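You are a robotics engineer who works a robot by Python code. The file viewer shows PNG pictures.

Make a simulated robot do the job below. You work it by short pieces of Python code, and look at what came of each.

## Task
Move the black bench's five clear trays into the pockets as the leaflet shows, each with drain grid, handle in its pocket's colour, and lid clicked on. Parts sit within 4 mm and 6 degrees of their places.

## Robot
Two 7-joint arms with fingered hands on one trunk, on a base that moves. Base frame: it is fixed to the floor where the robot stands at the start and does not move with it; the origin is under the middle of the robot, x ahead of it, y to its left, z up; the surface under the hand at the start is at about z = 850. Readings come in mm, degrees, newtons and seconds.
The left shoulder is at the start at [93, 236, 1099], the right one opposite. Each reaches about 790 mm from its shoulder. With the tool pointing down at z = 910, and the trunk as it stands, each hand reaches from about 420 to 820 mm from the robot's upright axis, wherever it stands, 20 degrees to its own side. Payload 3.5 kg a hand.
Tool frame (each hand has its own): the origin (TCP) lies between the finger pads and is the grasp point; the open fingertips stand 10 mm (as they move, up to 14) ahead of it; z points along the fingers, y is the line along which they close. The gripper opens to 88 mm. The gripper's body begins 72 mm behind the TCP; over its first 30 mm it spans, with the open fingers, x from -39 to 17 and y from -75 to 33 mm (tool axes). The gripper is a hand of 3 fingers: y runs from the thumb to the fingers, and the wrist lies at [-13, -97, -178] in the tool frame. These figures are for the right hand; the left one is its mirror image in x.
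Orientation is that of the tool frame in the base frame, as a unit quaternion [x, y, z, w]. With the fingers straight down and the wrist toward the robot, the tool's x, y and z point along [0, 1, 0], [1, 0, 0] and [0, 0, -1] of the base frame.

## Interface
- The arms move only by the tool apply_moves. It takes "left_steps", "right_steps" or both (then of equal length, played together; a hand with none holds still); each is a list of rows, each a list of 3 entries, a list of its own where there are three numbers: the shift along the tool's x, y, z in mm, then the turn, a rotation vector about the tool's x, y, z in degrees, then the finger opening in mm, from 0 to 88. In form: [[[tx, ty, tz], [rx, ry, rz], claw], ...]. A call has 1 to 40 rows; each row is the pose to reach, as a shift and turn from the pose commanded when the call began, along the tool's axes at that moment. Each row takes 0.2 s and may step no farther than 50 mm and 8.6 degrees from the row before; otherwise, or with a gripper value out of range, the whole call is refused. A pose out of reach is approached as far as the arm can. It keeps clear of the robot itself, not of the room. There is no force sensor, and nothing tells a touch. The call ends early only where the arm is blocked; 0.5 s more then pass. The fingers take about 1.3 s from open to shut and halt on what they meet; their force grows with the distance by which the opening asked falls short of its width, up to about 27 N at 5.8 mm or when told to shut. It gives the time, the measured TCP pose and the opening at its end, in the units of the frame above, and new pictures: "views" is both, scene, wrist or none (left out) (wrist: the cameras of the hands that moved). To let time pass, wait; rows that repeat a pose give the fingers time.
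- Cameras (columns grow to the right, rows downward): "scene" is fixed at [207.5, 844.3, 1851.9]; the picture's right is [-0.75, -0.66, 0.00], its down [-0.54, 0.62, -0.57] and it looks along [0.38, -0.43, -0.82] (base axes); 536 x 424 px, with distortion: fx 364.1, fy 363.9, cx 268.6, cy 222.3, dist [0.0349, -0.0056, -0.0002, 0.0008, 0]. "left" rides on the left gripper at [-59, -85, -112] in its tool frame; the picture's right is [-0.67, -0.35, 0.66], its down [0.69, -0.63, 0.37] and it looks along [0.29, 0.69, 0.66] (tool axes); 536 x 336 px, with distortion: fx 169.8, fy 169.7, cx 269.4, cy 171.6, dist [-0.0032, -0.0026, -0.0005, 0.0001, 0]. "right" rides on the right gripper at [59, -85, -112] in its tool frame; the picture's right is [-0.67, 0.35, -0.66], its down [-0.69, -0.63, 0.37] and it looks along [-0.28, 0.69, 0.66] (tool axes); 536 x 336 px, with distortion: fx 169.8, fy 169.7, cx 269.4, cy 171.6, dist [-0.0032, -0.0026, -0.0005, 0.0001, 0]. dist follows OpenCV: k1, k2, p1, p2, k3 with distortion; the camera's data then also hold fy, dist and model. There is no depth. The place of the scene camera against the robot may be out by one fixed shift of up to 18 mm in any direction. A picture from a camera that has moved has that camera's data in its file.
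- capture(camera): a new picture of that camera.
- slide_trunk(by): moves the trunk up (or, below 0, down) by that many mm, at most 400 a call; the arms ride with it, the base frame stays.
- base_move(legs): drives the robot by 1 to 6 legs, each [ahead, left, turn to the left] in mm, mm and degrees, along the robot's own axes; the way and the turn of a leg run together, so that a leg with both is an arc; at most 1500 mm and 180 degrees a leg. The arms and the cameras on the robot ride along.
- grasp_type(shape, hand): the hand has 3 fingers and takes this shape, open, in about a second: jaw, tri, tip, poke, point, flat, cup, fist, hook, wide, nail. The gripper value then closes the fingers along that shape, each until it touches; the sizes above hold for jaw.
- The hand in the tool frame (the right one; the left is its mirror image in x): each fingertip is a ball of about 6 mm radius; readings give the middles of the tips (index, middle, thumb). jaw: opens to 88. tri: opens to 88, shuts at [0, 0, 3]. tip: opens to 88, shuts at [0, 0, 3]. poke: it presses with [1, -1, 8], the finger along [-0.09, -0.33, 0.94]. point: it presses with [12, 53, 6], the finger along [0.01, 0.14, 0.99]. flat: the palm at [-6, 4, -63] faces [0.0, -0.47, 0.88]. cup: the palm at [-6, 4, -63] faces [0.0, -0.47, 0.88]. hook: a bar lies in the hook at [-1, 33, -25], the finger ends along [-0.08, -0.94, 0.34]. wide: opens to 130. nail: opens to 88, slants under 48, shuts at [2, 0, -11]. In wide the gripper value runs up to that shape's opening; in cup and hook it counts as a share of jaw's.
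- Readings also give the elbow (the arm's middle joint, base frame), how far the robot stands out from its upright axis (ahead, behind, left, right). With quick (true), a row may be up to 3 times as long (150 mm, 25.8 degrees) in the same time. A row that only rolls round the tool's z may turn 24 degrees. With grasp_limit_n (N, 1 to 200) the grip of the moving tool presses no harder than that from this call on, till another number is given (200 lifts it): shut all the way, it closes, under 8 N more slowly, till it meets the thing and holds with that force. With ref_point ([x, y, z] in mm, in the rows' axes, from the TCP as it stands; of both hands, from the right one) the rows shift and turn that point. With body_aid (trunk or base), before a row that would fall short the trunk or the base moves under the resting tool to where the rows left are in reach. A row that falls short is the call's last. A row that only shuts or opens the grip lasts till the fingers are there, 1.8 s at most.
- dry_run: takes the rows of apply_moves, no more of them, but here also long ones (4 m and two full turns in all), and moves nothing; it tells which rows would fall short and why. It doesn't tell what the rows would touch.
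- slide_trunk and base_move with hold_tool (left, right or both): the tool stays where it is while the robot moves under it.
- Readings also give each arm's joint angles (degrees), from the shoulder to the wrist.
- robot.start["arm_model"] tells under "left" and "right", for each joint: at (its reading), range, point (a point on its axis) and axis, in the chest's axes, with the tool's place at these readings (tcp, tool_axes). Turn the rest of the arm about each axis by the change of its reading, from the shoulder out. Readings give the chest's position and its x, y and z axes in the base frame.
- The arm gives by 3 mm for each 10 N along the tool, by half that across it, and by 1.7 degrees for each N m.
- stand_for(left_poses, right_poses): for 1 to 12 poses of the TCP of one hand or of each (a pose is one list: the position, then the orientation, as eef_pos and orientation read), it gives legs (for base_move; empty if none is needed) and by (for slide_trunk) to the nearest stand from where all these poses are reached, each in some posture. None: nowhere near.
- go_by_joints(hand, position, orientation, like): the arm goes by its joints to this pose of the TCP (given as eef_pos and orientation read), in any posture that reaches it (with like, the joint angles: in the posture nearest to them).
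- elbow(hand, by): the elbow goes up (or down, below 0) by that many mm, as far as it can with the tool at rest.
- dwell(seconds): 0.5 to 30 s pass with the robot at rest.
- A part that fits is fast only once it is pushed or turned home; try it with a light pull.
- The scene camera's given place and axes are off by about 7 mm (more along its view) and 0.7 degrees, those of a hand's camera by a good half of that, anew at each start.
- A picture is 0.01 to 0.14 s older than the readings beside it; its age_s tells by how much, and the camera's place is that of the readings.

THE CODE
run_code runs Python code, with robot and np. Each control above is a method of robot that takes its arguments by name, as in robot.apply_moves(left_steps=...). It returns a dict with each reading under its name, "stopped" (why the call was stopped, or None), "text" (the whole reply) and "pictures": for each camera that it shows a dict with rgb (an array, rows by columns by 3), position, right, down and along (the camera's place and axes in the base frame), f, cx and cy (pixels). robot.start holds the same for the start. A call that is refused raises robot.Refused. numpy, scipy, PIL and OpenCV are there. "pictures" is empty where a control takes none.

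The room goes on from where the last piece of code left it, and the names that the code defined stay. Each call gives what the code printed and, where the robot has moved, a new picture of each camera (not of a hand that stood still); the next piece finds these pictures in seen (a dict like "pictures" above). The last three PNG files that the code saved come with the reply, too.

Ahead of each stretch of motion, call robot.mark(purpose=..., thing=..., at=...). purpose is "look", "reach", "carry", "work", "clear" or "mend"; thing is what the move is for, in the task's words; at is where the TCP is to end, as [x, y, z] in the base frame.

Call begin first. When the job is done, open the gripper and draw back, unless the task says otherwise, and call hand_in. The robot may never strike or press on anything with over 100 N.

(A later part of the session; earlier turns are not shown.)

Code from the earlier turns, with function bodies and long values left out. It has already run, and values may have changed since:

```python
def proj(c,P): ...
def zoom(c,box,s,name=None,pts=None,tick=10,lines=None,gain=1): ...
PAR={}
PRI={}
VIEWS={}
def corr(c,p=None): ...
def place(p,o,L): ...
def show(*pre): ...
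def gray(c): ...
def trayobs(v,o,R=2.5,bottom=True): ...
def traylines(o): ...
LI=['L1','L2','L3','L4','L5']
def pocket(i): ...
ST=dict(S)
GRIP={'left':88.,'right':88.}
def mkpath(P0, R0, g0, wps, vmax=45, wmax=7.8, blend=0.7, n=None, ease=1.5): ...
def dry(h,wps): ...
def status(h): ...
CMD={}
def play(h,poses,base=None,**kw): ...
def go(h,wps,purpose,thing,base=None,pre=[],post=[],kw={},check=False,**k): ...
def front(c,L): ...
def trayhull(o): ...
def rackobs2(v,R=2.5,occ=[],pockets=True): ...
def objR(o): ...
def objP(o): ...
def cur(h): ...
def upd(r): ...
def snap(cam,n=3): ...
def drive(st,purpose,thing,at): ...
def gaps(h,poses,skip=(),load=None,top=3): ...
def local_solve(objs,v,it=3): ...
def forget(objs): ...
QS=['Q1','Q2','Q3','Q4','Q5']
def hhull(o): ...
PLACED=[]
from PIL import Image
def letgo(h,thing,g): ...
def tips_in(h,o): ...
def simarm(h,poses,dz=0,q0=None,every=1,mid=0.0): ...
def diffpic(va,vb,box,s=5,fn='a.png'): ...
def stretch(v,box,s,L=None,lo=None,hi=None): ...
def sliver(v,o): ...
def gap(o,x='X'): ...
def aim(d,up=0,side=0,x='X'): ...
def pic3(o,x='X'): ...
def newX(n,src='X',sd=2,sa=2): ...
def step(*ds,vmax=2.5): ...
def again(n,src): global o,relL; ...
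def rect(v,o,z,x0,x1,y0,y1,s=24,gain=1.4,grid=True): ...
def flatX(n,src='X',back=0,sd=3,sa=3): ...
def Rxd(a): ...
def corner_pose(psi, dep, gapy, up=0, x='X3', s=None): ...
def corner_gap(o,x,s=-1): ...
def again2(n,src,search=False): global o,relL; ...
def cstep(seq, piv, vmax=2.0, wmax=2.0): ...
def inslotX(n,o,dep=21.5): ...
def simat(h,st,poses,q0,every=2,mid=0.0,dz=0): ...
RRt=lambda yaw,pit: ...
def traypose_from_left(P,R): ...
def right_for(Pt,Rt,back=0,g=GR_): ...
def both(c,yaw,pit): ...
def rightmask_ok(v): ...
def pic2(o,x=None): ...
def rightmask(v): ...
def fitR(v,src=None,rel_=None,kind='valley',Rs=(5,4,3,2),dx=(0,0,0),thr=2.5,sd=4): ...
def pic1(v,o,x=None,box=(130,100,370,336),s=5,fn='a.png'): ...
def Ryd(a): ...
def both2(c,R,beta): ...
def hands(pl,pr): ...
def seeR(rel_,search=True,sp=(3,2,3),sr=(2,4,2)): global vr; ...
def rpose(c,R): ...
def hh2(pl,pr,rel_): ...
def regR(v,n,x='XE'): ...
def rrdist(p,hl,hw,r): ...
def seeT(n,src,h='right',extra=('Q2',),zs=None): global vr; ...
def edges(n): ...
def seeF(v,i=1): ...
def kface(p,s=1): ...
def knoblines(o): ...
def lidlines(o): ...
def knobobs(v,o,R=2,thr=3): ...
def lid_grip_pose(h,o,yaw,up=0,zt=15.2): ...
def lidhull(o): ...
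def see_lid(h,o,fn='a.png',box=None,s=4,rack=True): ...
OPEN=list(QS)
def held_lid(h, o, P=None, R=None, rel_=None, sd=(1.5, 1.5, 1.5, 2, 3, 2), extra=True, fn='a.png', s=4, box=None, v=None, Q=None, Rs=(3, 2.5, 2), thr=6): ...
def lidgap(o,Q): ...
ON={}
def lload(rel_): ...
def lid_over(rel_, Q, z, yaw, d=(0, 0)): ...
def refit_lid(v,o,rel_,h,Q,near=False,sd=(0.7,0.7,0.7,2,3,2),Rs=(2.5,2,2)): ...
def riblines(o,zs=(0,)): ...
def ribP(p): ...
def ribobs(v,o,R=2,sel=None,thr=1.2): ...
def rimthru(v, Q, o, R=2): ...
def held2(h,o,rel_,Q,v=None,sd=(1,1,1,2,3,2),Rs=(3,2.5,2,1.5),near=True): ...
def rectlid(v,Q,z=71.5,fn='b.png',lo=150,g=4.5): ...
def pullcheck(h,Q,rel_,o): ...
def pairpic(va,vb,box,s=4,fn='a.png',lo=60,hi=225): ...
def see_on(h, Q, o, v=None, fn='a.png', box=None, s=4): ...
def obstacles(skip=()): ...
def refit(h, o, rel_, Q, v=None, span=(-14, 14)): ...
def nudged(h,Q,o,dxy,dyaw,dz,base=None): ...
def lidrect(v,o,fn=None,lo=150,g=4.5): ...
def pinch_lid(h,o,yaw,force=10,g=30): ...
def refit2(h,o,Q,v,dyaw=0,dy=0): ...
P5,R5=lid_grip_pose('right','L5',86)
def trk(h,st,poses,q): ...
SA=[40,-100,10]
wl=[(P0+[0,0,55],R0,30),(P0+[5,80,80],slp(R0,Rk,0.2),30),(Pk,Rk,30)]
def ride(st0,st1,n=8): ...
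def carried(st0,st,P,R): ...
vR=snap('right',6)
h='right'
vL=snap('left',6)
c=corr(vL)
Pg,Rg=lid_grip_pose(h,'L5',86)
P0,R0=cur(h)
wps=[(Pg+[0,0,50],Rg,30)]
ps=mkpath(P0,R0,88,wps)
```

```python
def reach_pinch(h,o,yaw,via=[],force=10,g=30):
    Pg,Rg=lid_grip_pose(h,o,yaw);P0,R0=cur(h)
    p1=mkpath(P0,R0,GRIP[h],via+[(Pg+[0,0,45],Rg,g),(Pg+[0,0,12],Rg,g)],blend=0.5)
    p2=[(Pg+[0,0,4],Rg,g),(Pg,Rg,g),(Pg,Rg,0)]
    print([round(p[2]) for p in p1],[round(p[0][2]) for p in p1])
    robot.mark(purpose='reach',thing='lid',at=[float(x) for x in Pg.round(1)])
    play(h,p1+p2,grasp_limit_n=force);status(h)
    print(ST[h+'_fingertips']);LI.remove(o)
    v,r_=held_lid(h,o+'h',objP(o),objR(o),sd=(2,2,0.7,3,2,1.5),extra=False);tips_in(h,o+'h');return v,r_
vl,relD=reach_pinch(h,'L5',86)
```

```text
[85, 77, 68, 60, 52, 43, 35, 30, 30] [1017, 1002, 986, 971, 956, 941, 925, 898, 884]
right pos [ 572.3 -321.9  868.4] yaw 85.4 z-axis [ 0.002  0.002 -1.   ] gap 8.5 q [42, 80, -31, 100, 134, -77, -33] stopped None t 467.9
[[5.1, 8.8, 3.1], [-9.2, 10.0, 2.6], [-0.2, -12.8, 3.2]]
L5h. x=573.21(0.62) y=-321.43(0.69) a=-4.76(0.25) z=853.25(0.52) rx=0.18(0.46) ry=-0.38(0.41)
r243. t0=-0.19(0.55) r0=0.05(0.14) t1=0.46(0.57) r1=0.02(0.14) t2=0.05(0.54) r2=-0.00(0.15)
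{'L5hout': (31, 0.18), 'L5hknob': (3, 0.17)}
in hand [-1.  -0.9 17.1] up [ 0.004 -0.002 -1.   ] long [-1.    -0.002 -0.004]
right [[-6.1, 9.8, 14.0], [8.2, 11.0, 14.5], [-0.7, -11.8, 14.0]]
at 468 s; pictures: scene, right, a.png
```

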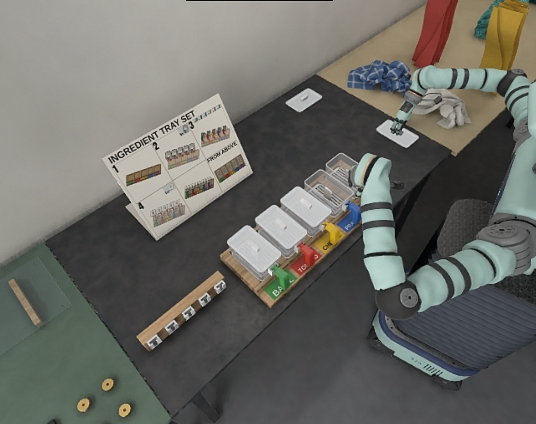

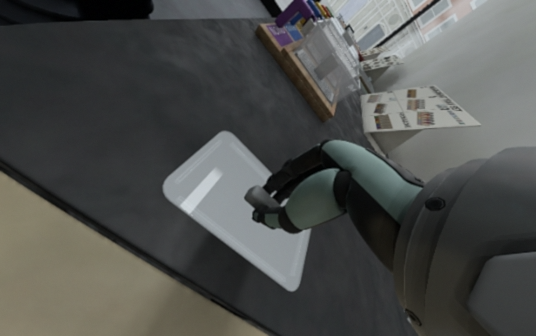

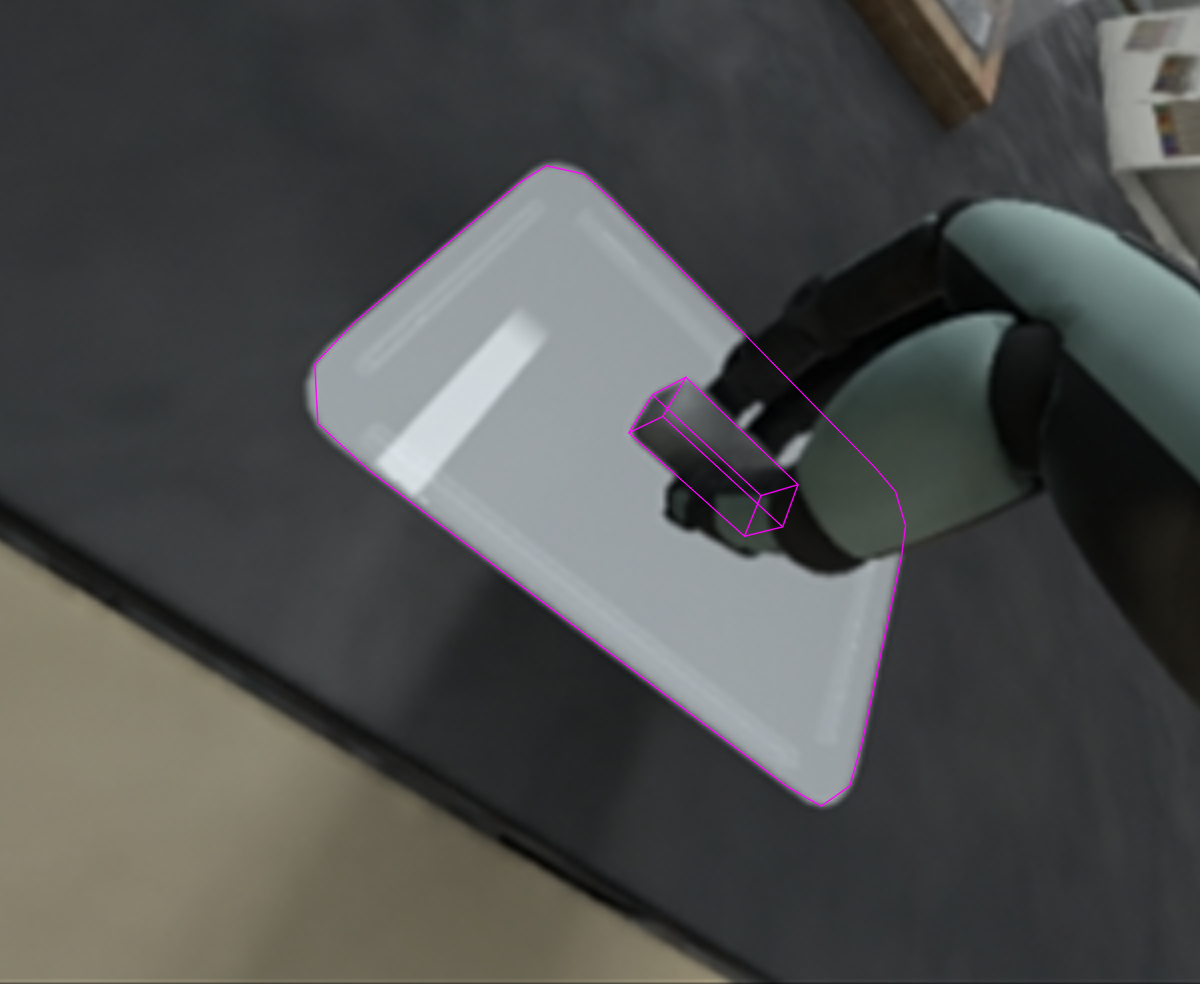

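```python
Q='Q5';P0,R0=cur(h)
P1,R1=lid_over(relD,Q,949,86)
wps=[(P0+[0,3,45],R0,0),(np.array([571,-170,990.]),R1,0),(P1+[0,-20,30],R1,0),(P1,R1,0)]
ps=mkpath(P0,R0,0,wps,vmax=40);print(len(ps),P1.round());print(gaps(h,ps[2:],load=lload(relD),top=4))
q=simarm(h,ps,every=3);print([ (p[0].round().tolist()) for p in ps[-5:]])
go(h,wps,'carry','lid',vmax=40,check=True)
print(ST['right_fingertips'],ST['right_elbow'])
vl,relD=refit(h,'g1',relD,Q);rectlid(vl,Q,objP('g1')[2]-865.8,lo=120)
```

```text
13 [570.  34. 966.]
[('Q5', (np.float64(7.8), 10, 22)), ('J5', (np.float64(10.5), 10, 19)), ('Q5s', (np.float64(12.8), 10, 19)), ('F5f', (np.float64(19.9), 10, 25))]
0 [572, -320, 883] e0 [44, 80, -31, 100, 135, -79, -32] elbow [332, -569, 1061] wrist [576, -417, 1060]
3 [572, -248, 951] e0 [60, 76, -36, 104, 134, -84, -14] elbow [373, -541, 1077] wrist [577, -345, 1128]
6 [571, -146, 991] e0 [76, 64, -44, 102, 129, -87, 2] elbow [430, -475, 1086] wrist [578, -244, 1169]
9 [571, -36, 994] e0 [86, 47, -50, 93, 120, -85, 11] elbow [469, -385, 1089] wrist [578, -133, 1172]
12 [570, 34, 966] e0 [89, 35, -54, 84, 112, -81, 11] elbow [476, -323, 1076] wrist [578, -63, 1144]
[[571.0, -73.0, 993.0], [571.0, -36.0, 994.0], [571.0, 1.0, 995.0], [570.0, 28.0, 976.0], [570.0, 34.0, 966.0]]
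right pos [572.   34.9 967.1] yaw 86.2 z-axis [-0.004 -0.002 -1.   ] gap 7.9 q [89, 36, -54, 85, 112, -81, 12] stopped None t 471.5
[[4.9, 9.9, 4.0], [-9.2, 10.0, 2.6], [1.5, -11.7, 4.0]] [475.6, -324.4, 1075.6]
coarse [16.8 -2.   0. ]
g1. x=572.34(0.25) y=33.23(0.38) a=-5.07(0.25) z=949.80(0.44) rx=-1.47(0.42) ry=0.13(0.43)
r244. t0=0.67(0.42) r0=0.04(0.09) t1=-0.02(0.38) r1=-0.04(0.09) t2=0.11(0.29) r2=-0.07(0.09)
Q5. x=571.69(0.34) y=33.41(0.27) a=-4.21(0.21) z=871.18(0.19)
{'rackL4': (2, 0.45), 'rackL5': (6, 0.21), 'Q4top': (20, 0.52), 'Q5top': (16, 0.22), 'Q5bot': (15, 0.42), 'g1out': (30, 0.38), 'g1rib': (23, 0.81), 'rackL2': (1, 0.22)}
in hand [-0.3 -0.8 17. ] up [ 0.     0.024 -1.   ] long [-1.    -0.023 -0.001]
lid rel. tray: dx 0.66 dy -0.13 z 949.80 yaw -0.86 tilt(x,y) 0.1 1.5
at 472 s; pictures: scene, right, a.png, b.png
```

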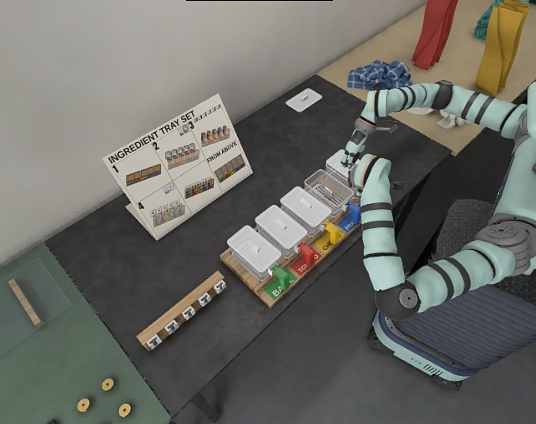

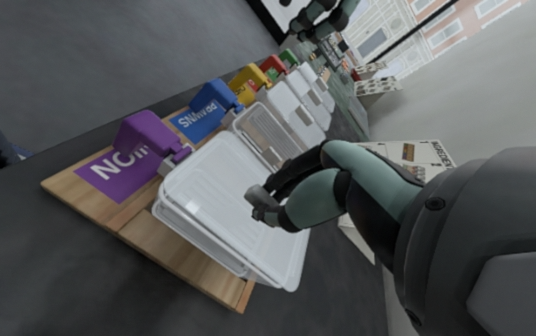

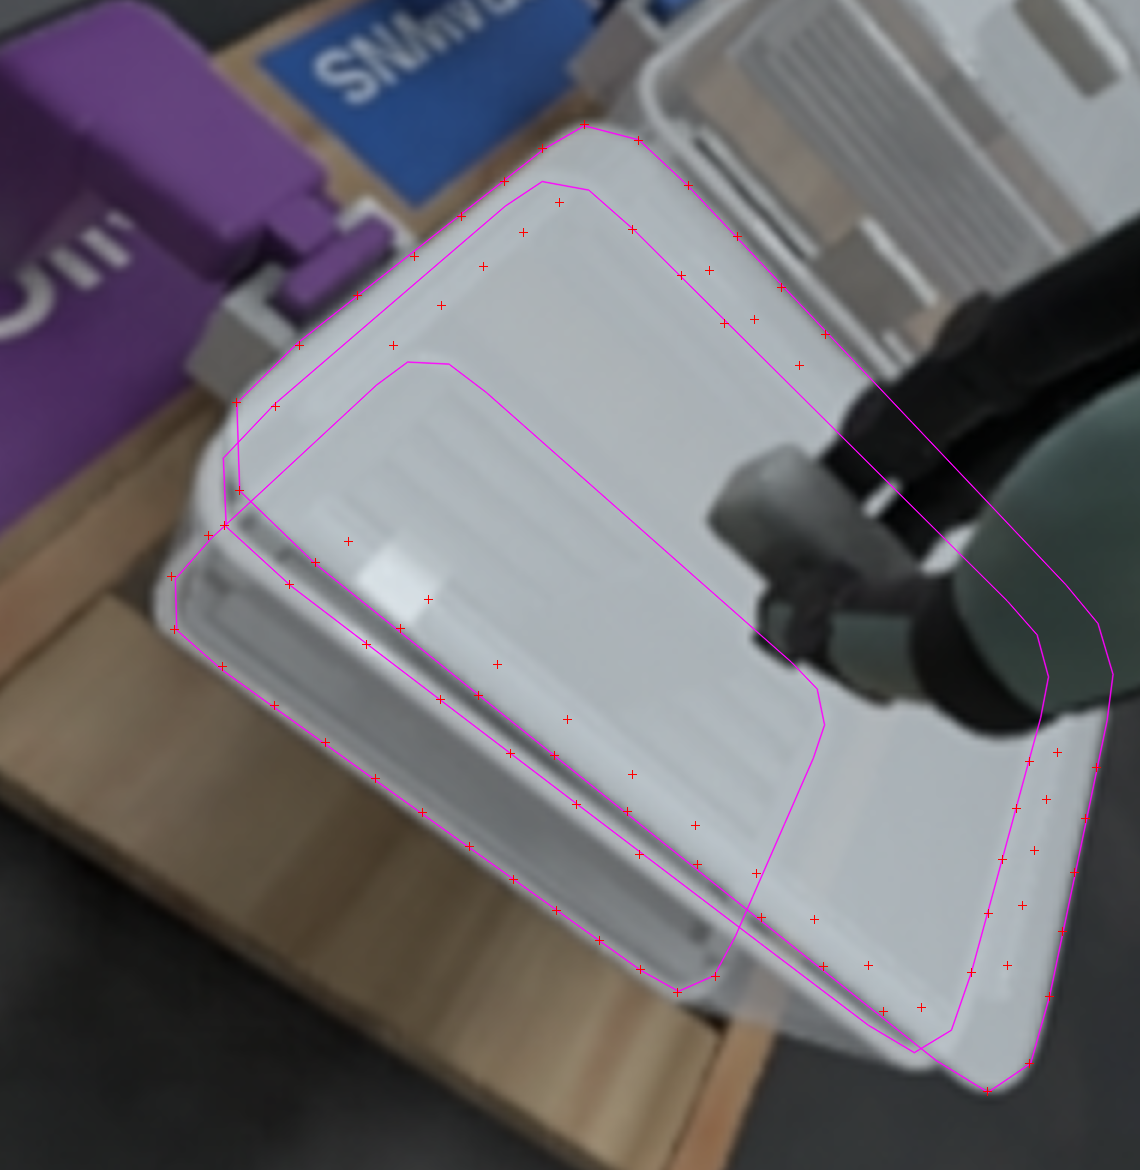

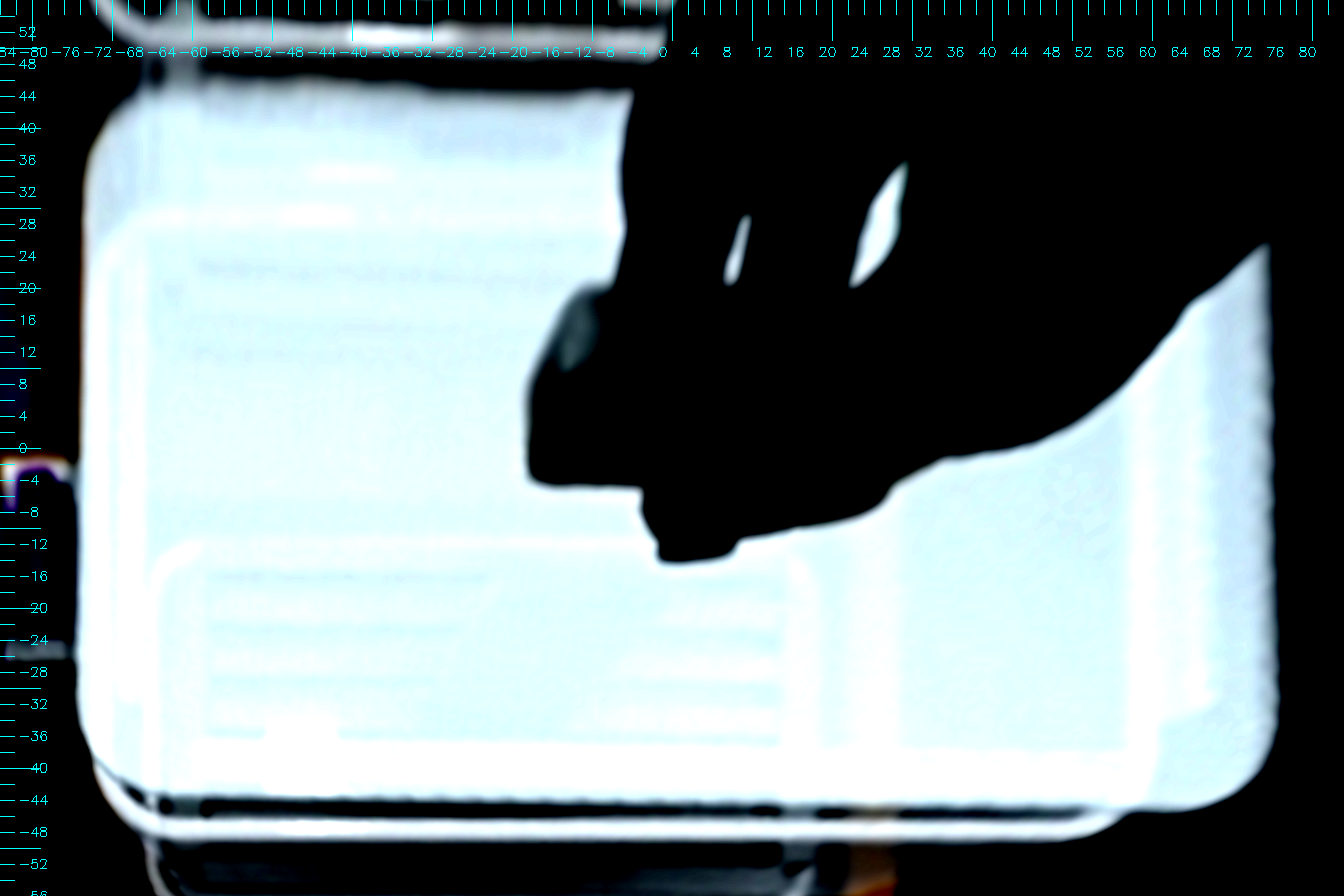

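```python
dd=(0.2,0.2)
go(h,[(*lid_over(relD,Q,943.0,86,dd),0),(*lid_over(relD,Q,937.4,86,dd),0)],'carry','lid',vmax=2.8,wmax=1.0,blend=0.2)
print(ST['right_fingertips'])
vl,relD=held2(h,'g2',relD,Q,sd=(1,1,2,2,3,2),near=False);rectlid(vl,Q,71.5,lo=140)
```

```text
right pos [571.2  34.6 954.6] yaw 87.0 z-axis [-0.003  0.022 -1.   ] gap 8.6 q [86, 36, -53, 86, 111, -80, 10] stopped None t 473.1
[[4.2, 8.9, 4.1], [-9.2, 10.0, 2.6], [1.5, -11.9, 1.8]]
g2. x=571.39(0.25) y=32.53(0.40) a=-4.19(0.27) z=938.56(0.48) rx=-0.15(0.52) ry=0.06(0.45)
r245. t0=0.35(0.44) r0=-0.04(0.10) t1=-0.30(0.40) r1=-0.01(0.10) t2=0.20(0.30) r2=-0.13(0.10)
Q5. x=571.19(0.40) y=33.51(0.28) a=-4.42(0.25) z=871.19(0.19)
{'rackL2': (1, 0.26), 'rackL4': (1, 0.52), 'rackL5': (6, 0.05), 'Q4top': (22, 0.43), 'Q5top': (2, 0.61), 'Q5bot': (15, 0.18), 'g2out': (19, 0.23), 'g2rib': (17, 0.2)}
in hand [-0.7 -1.1 16.3] up [ 0.006  0.026 -1.   ] long [-1.    -0.023 -0.007]
lid rel. tray: dx 0.27 dy -0.96 z 938.56 yaw 0.23 tilt(x,y) 0.1 0.2
at 473 s; pictures: scene, right, a.png, b.png
```

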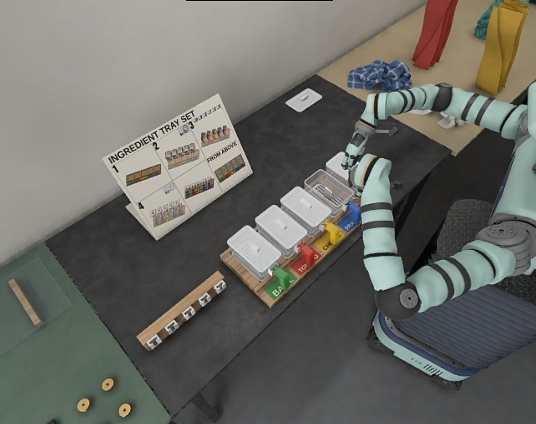

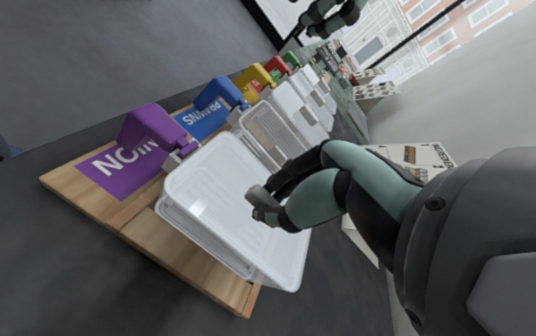

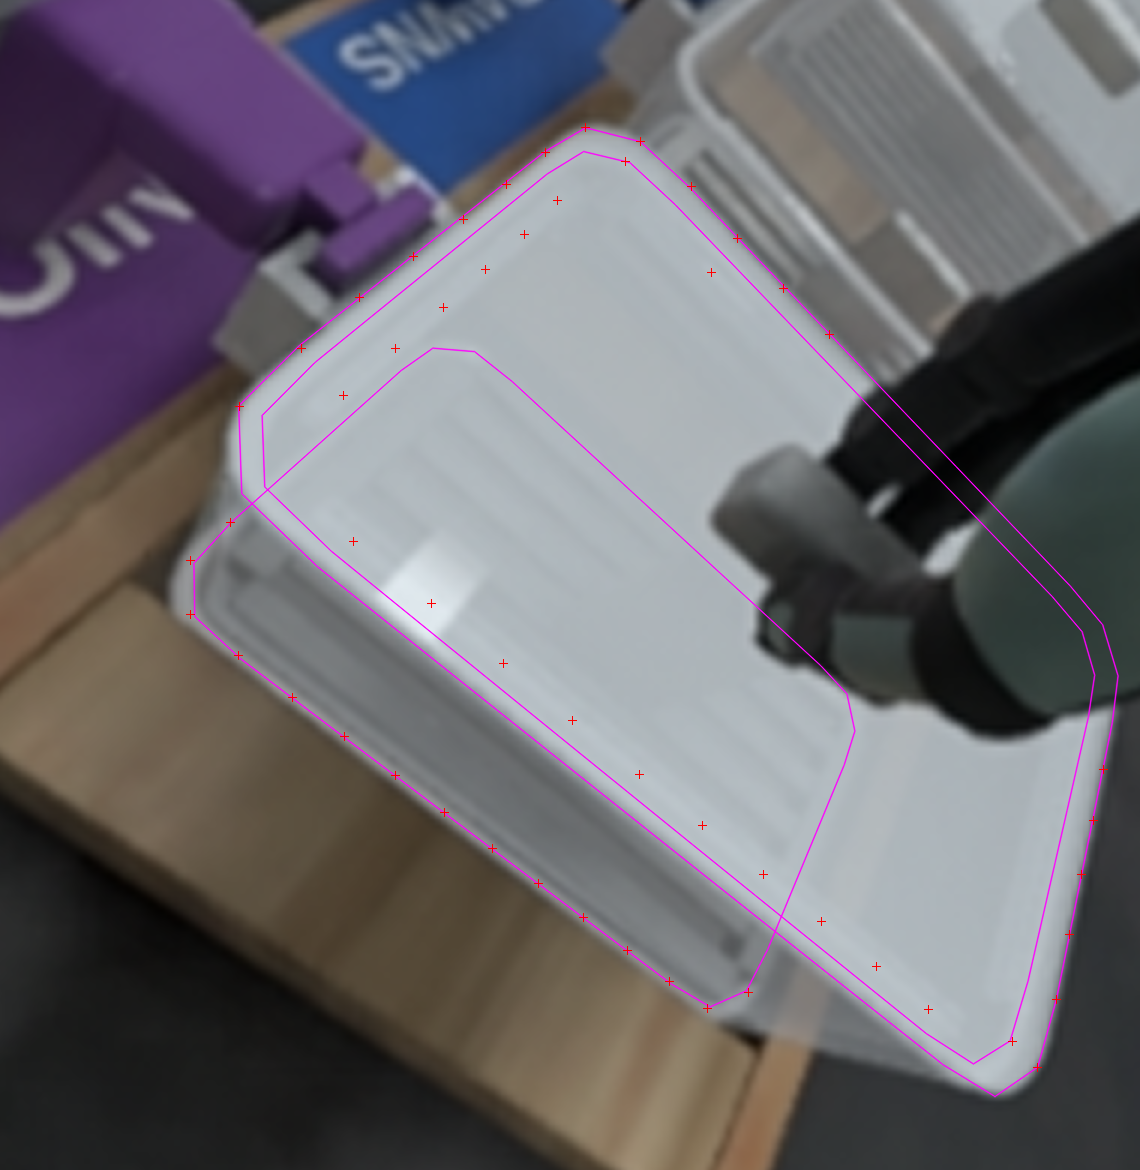

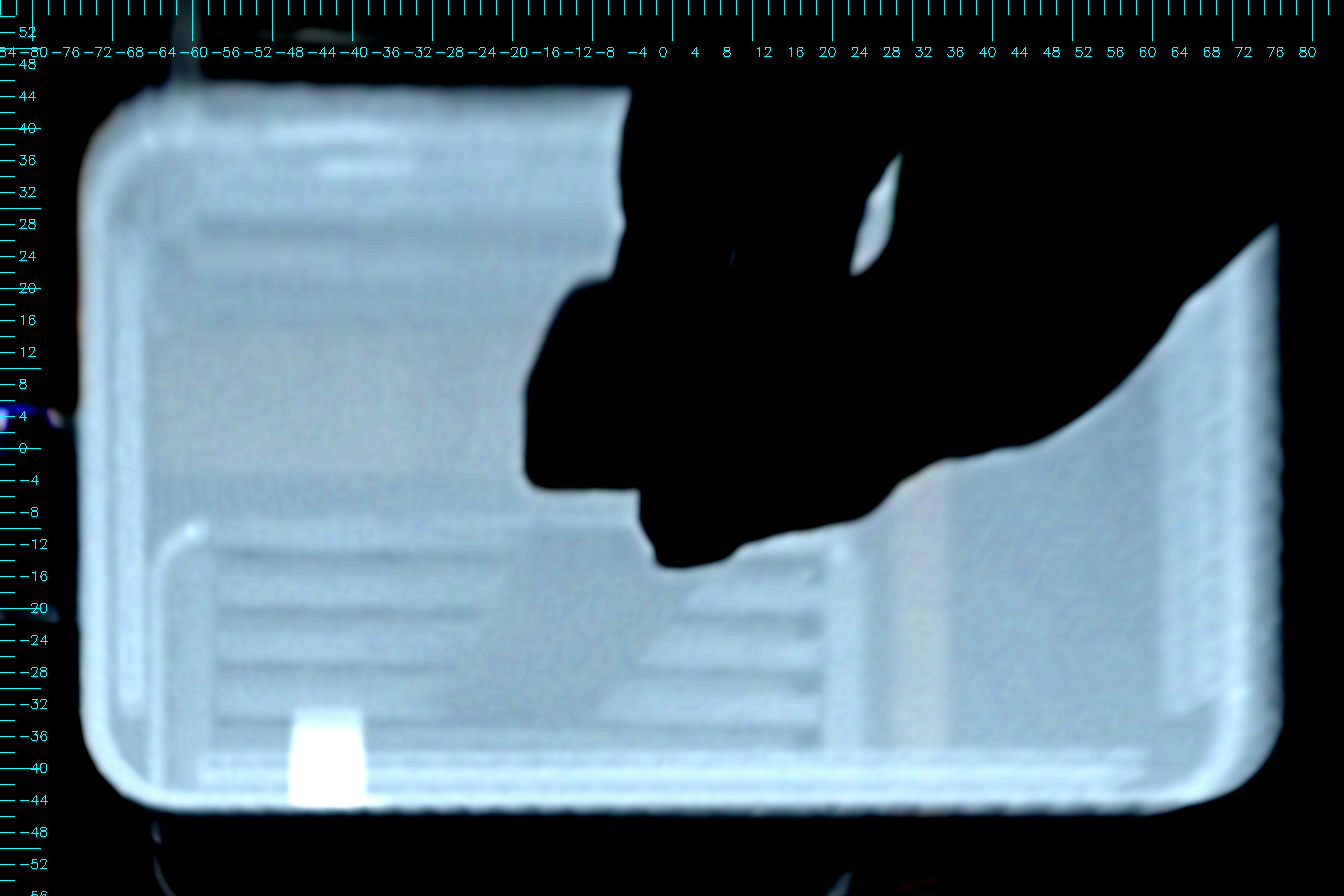

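```python
print(CMD[h][0],cur(h)[0])
go(h,[(CMD[h][0]+[0,0,-9.5],CMD[h][1],0)],'work','lid',base=CMD[h],vmax=3.0,ease=1,kw=dict(grasp_limit_n=22))
print(ST['right_fingertips'],CMD[h][0],cur(h)[0])
vp,relP=held2(h,'g3',relD,Q,sd=(1,1,2,2,3,2));Image.fromarray(np.hstack([lidrect(vl,'g2',lo=140),lidrect(vp,'g3',lo=140)])).save('b.png')
```

```text
[571.65358341  33.9797431  954.43513491] [570.84221359  33.2284019  954.92424784]
right pos [570.4  34.2 952.8] yaw 87.4 z-axis [-0.003  0.024 -1.   ] gap 6.9 q [86, 36, -53, 86, 110, -79, 9] stopped None t 474.3
[[7.7, 8.9, 4.4], [-9.2, 8.5, 3.1], [0.4, -10.9, 2.4]] [571.65358341  33.9797431  944.93513491] [570.4  34.2 952.8]
g3. x=571.14(0.25) y=33.09(0.38) a=-4.36(0.25) z=938.05(0.48) rx=-0.10(0.46) ry=-0.28(0.44)
r246. t0=-0.00(0.44) r0=0.12(0.10) t1=0.84(0.40) r1=0.05(0.10) t2=0.16(0.30) r2=-0.01(0.09)
Q5. x=570.57(0.39) y=33.59(0.27) a=-4.50(0.25) z=871.19(0.20)
{'rackL3': (2, 0.25), 'rackL4': (1, 0.89), 'rackL5': (6, 0.26), 'Q4top': (22, 0.39), 'Q5top': (1, 2.52), 'Q5bot': (16, 0.19), 'g3out': (31, 0.41), 'g3rib': (14, 0.3)}
in hand [-0.8 -0.9 16. ] up [ 0.006  0.025 -1.   ] long [-1.    -0.027 -0.007]
lid rel. tray: dx 0.61 dy -0.44 z 938.05 yaw 0.14 tilt(x,y) -0.3 0.1
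at 474 s; pictures: scene, a.png, b.png
```

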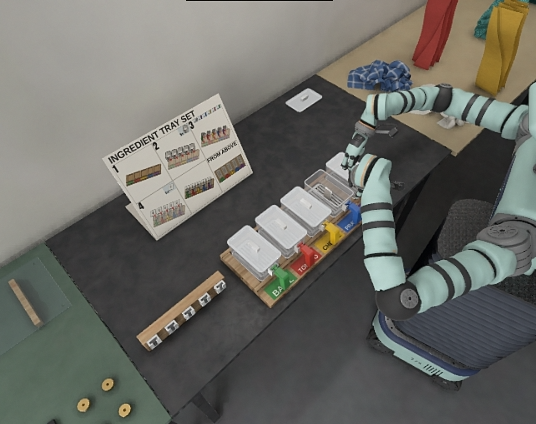

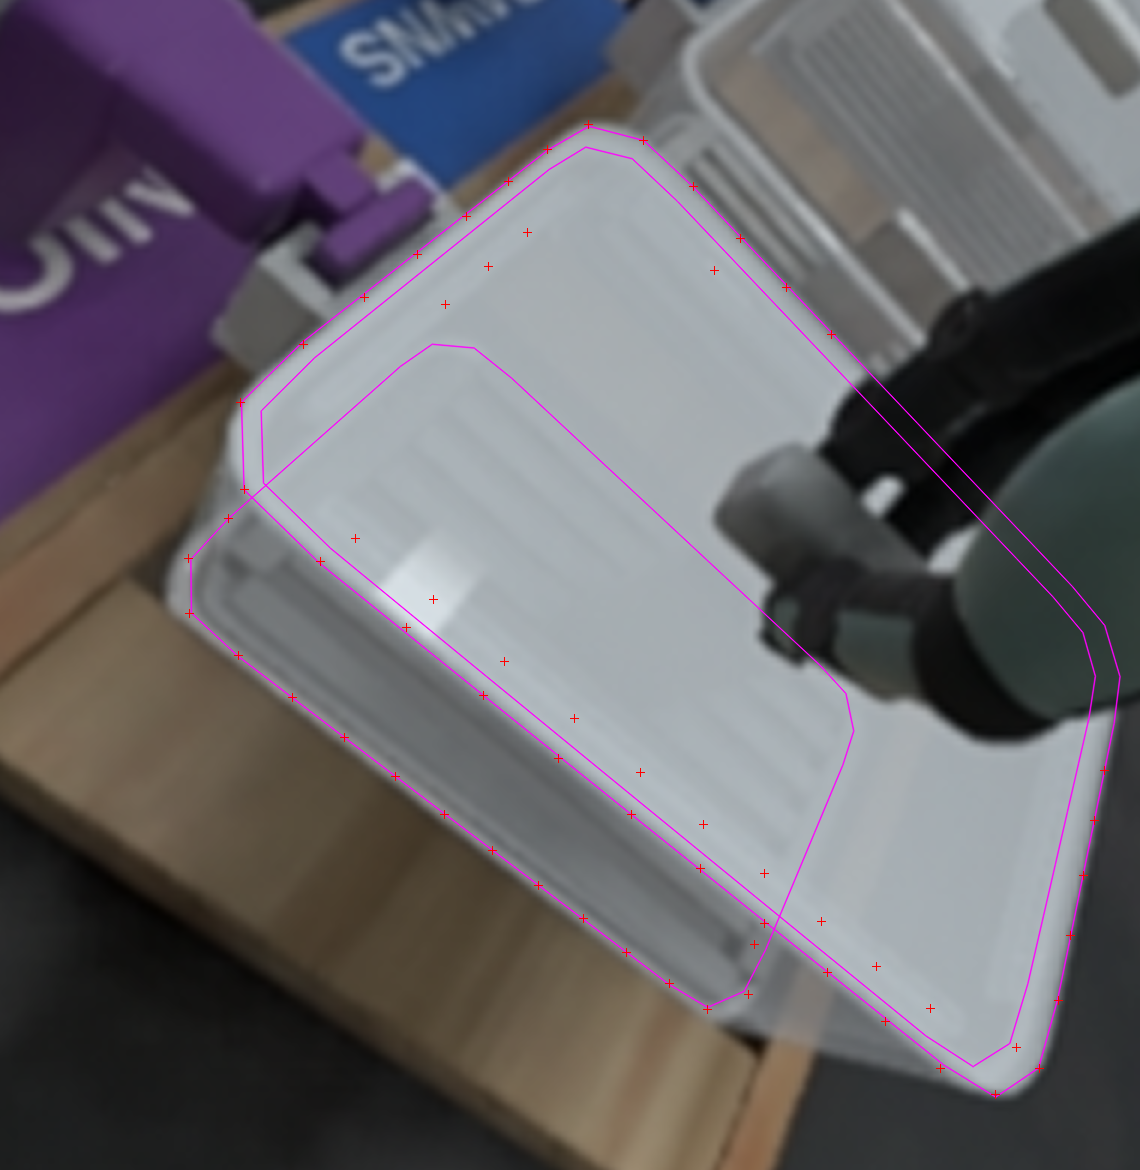

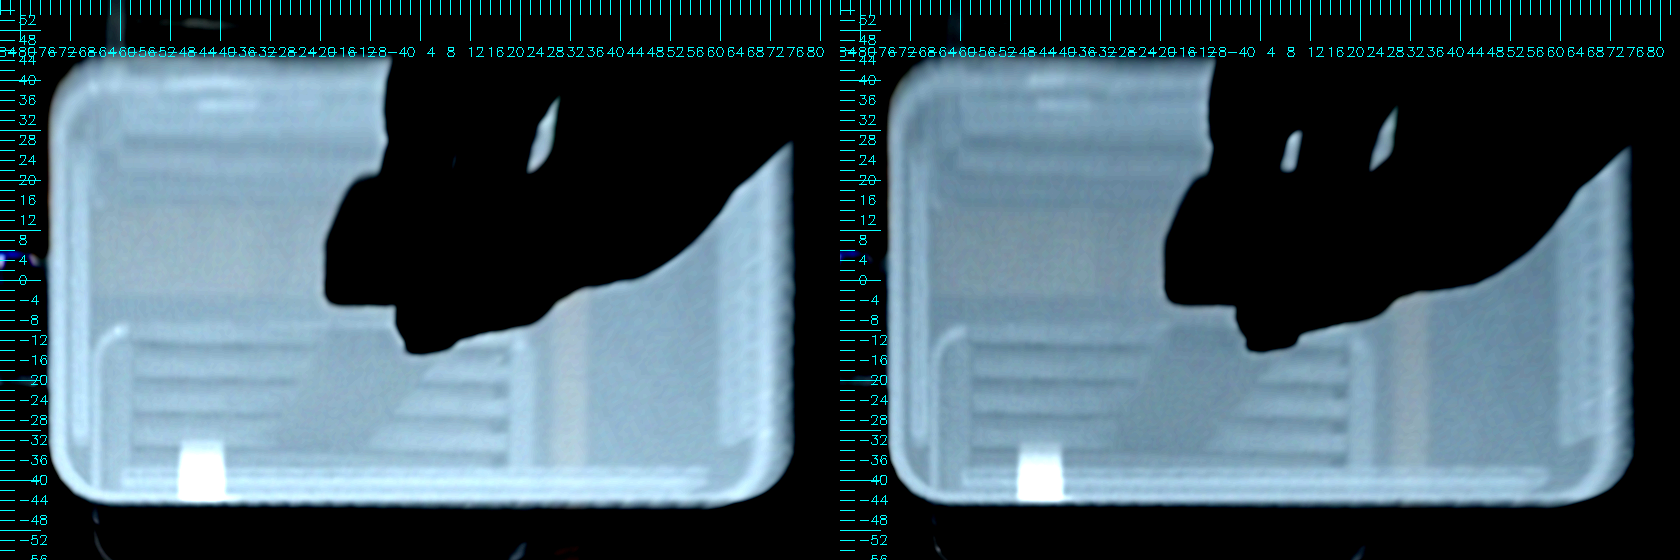

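```python
def prof(v,o,ys,x0=56,x1=80):
    c=corr(v);g=gray(VIEWS[v]);from scipy.ndimage import map_coordinates as mc
    xs=np.arange(x0,x1,0.25);out=[]
    for y in ys:
        u=proj(c,place(PAR,o,np.c_[xs,np.full(len(xs),y),np.full(len(xs),5.3)]));out.append(mc(g,u[:,::-1].T,order=3))
    return xs,np.mean(out,0)
im=Image.new('RGB',(1000,700),'white');from PIL import ImageDraw;d=ImageDraw.Draw(im)
cols=['red','blue','orange','cyan','green','black']
for k,(v,o,ys) in enumerate([('l235','f2',range(-10,26,2)),('l236','f3',range(-10,26,2)),('l228','e9',range(-10,26,2)),('l229','e10',range(-10,26,2)),(vl,'g2',range(-26,10,2)),(vp,'g3',range(-26,10,2))]):
    xs,p=prof(v,o,ys);p=p/p[:8].mean();d.line([(float((x-56)*40),float(500-(q-1)*4000)) for x,q in zip(xs,p)],fill=cols[k],width=2)
    j=np.argmin(np.abs(p[60:]-0.65))+60;print(v,o,'edge',xs[j],'peak',xs[40+np.argmax(p[40:])])
for x in range(56,80,2): d.line([((x-56)*40,0),((x-56)*40,700)],fill='gray');d.text(((x-56)*40+2,5),str(x),fill='black')
im.save('a.png');diffpic(vl,vp,(126,110,316,305),fn='b.png')
```

```text
l235 f2 edge 75.5 peak 68.5
l236 f3 edge 75.5 peak 69.0
l228 e9 edge 75.5 peak 68.75
l229 e10 edge 75.5 peak 69.25
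r245 g2 edge 75.5 peak 69.0
r246 g3 edge 75.5 peak 69.5
at 474 s; pictures: a.png, b.png
```

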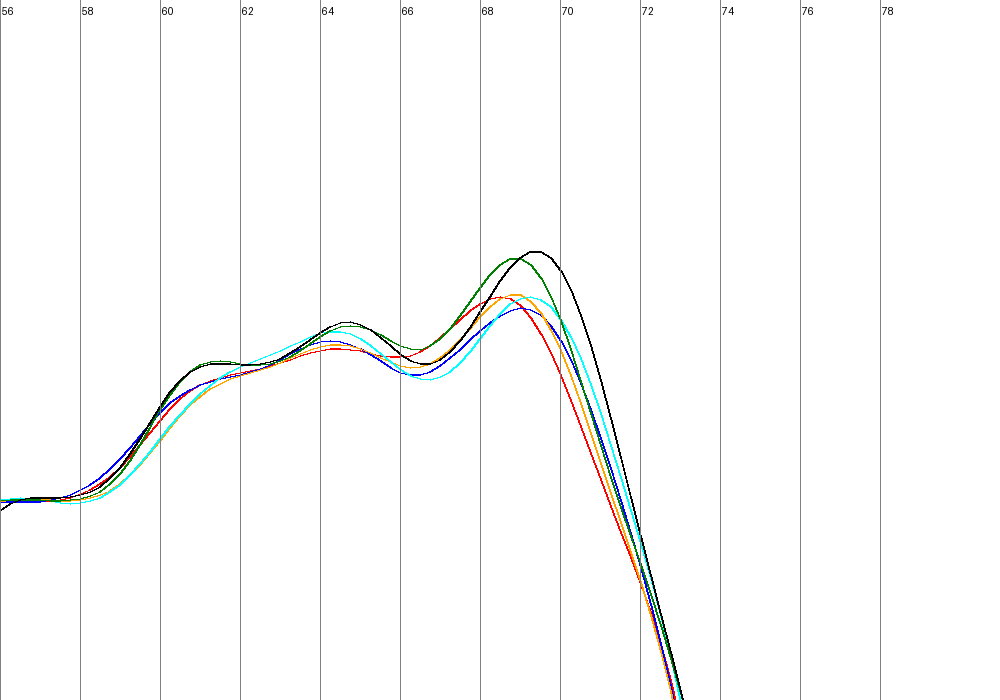

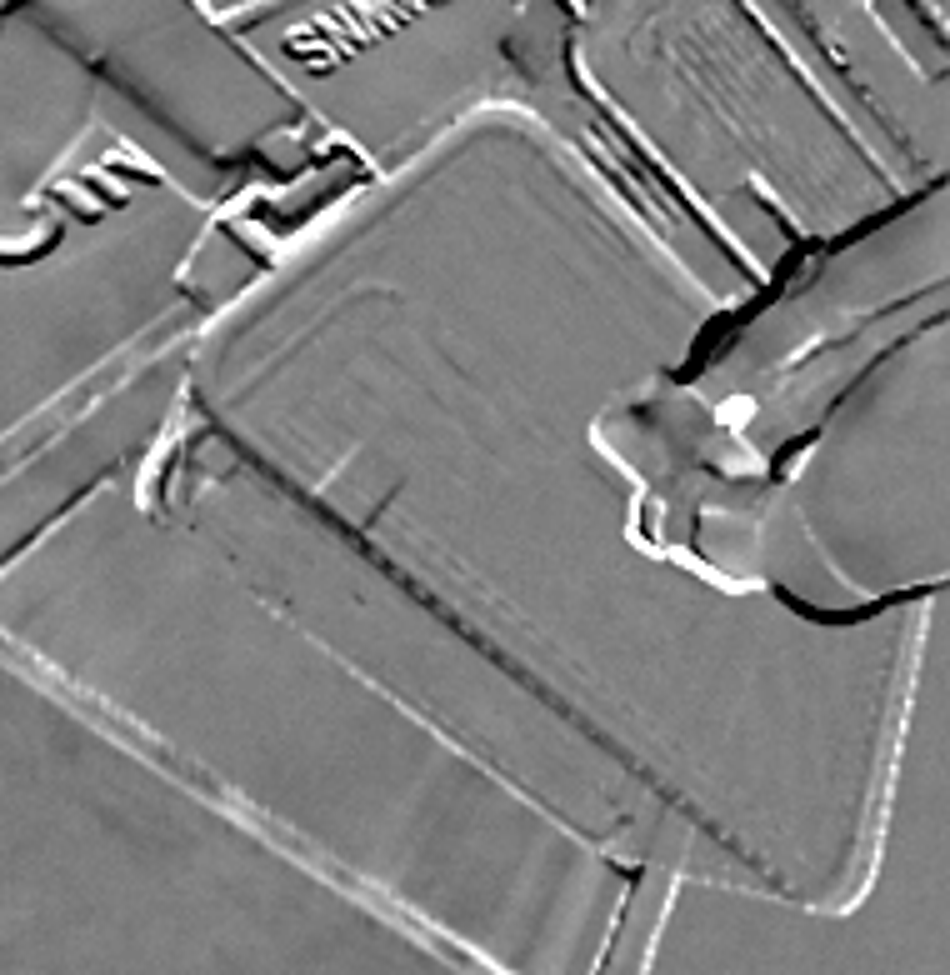

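```python
zrest=cur(h)[0][2]+0.4;print(zrest)
go(h,[(np.r_[CMD[h][0][:2]+[-0.3,0.4],zrest+3.4],CMD[h][1],0)],'work','lid',base=CMD[h],vmax=4,ease=1,kw=dict(grasp_limit_n=16))
vq=pullcheck(h,Q,relP,'g4');Image.fromarray(np.hstack([lidrect(vp,'g3',lo=140),lidrect(vq,'g4',lo=140)])).save('b.png');diffpic(vp,vq,(126,110,316,305),fn='a.png')
xs,p=prof(vq,'g4',range(-26,10,2));print('rim peak',xs[40+np.argmax(p[40:])])
```

```text
954.4707238246384
right pos [569.7  33.8 956.4] yaw 87.4 z-axis [-0.005  0.022 -1.   ] gap 6.3 q [87, 36, -53, 86, 111, -80, 10] stopped None t 475.7
g4. x=571.22(0.25) y=32.53(0.41) a=-4.28(0.25) z=941.22(0.49) rx=-0.51(0.50) ry=-0.87(0.44)
g4t. x=571.58(0.39) y=32.81(0.52) a=-5.11(0.60) z=874.33(1.78) rx=-0.16(1.45) ry=-2.25(1.90)
rim peak 69.25
at 476 s; pictures: scene, right, b.png, a.png
```

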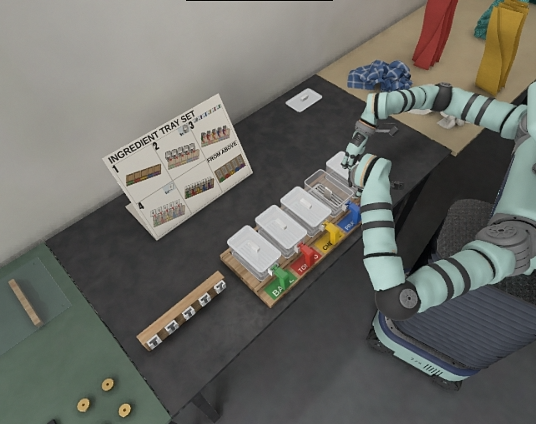

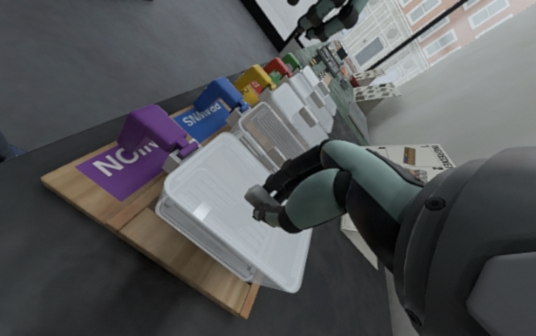

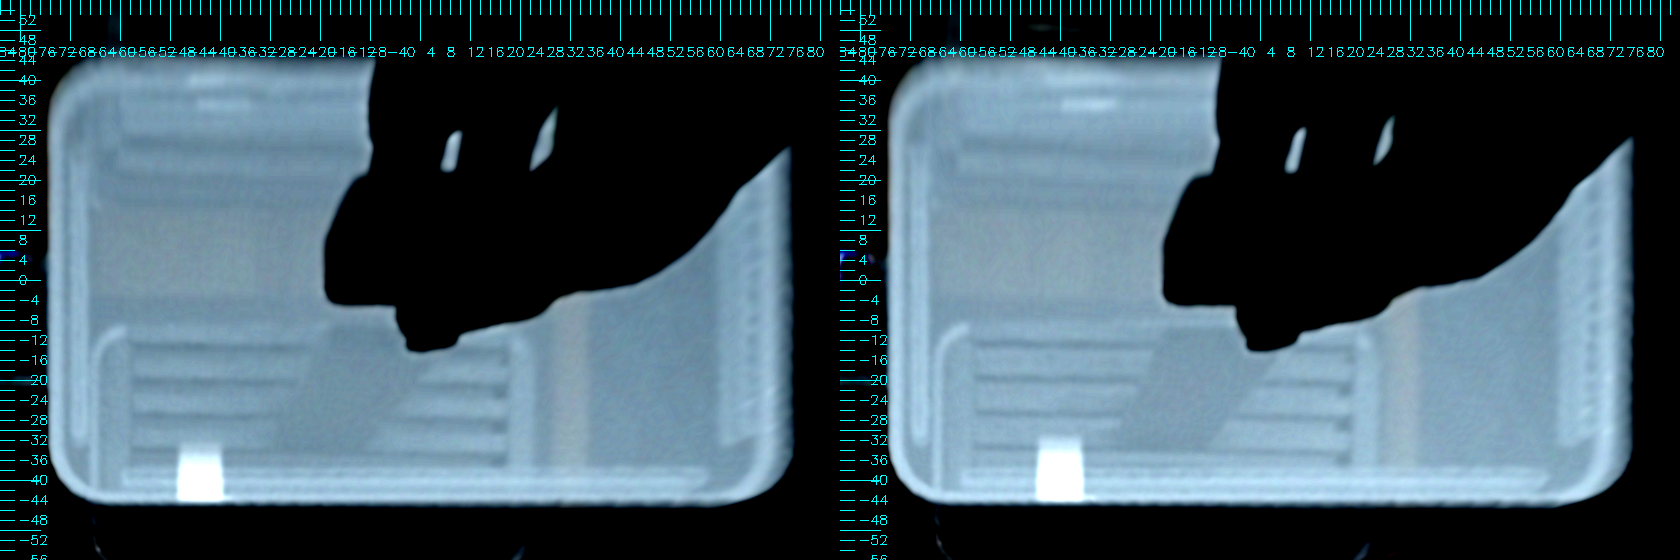

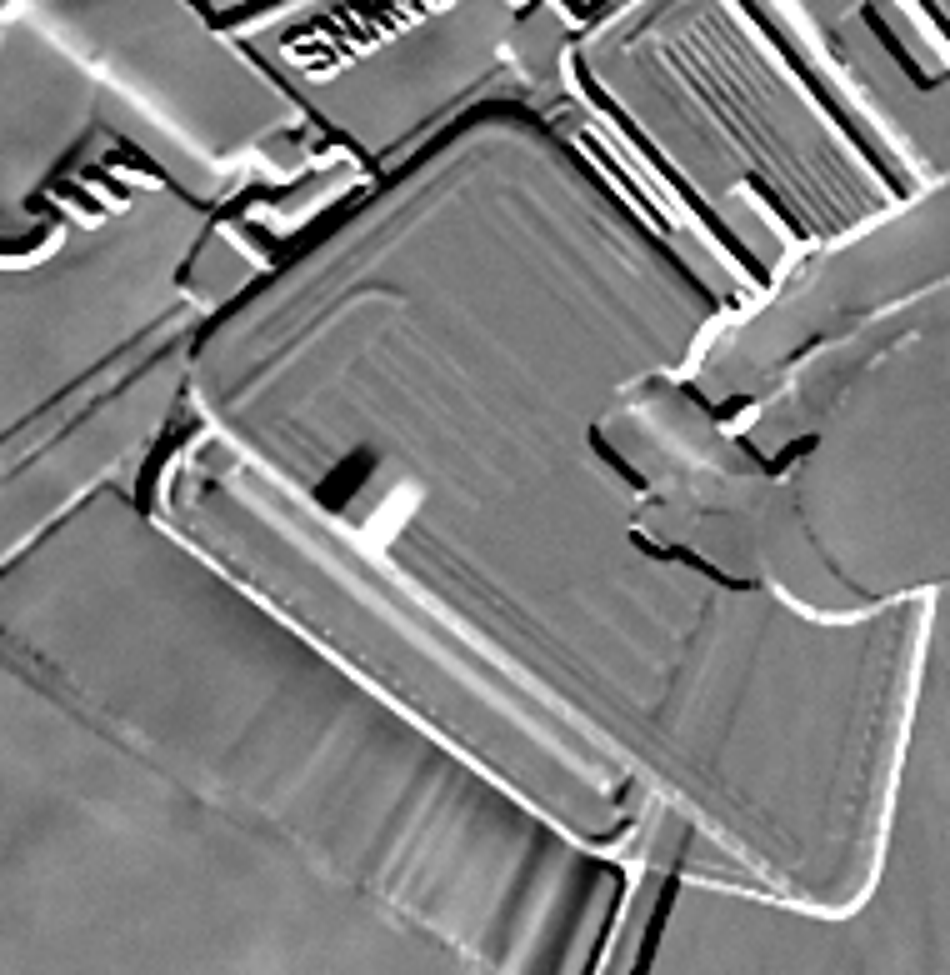

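```python
go(h,[(np.r_[CMD[h][0][:2]+[-0.7,1.2],zrest-0.6],CMD[h][1],0)],'work','lid',base=CMD[h],vmax=3,ease=1)
letgo(h,'lid',30);OPEN.remove(Q)
vo=see_on(h,Q,'C5');ON[Q]='C5'
```

```text
right pos [569.7  35.6 954.7] yaw 87.4 z-axis [-0.005  0.022 -1.   ] gap 6.4 q [86, 36, -53, 86, 111, -80, 10] stopped None t 476.5
right pos [569.5  35.6 954.4] yaw 87.4 z-axis [-0.006  0.02  -1.   ] gap 34.1 q [86, 36, -53, 86, 111, -80, 9] stopped None t 478.2
[[5.5, 20.6, 2.4], [-9.9, 21.1, 4.0], [1.5, -27.6, 2.7]]
C5. x=571.28(0.25) y=33.86(0.41) a=-3.48(0.25) z=937.96(0.49) rx=-0.13(0.48) ry=0.21(0.46)
Q5. x=570.22(0.38) y=33.80(0.28) a=-4.26(0.26) z=871.17(0.25)
lid rel. tray: dx 1.06 dy 0.14 z 937.96 yaw 0.79 tilt(x,y) 0.2 0.1
pocket [570.3  34.6 869.8]
at 478 s; pictures: scene, right, a.png
```

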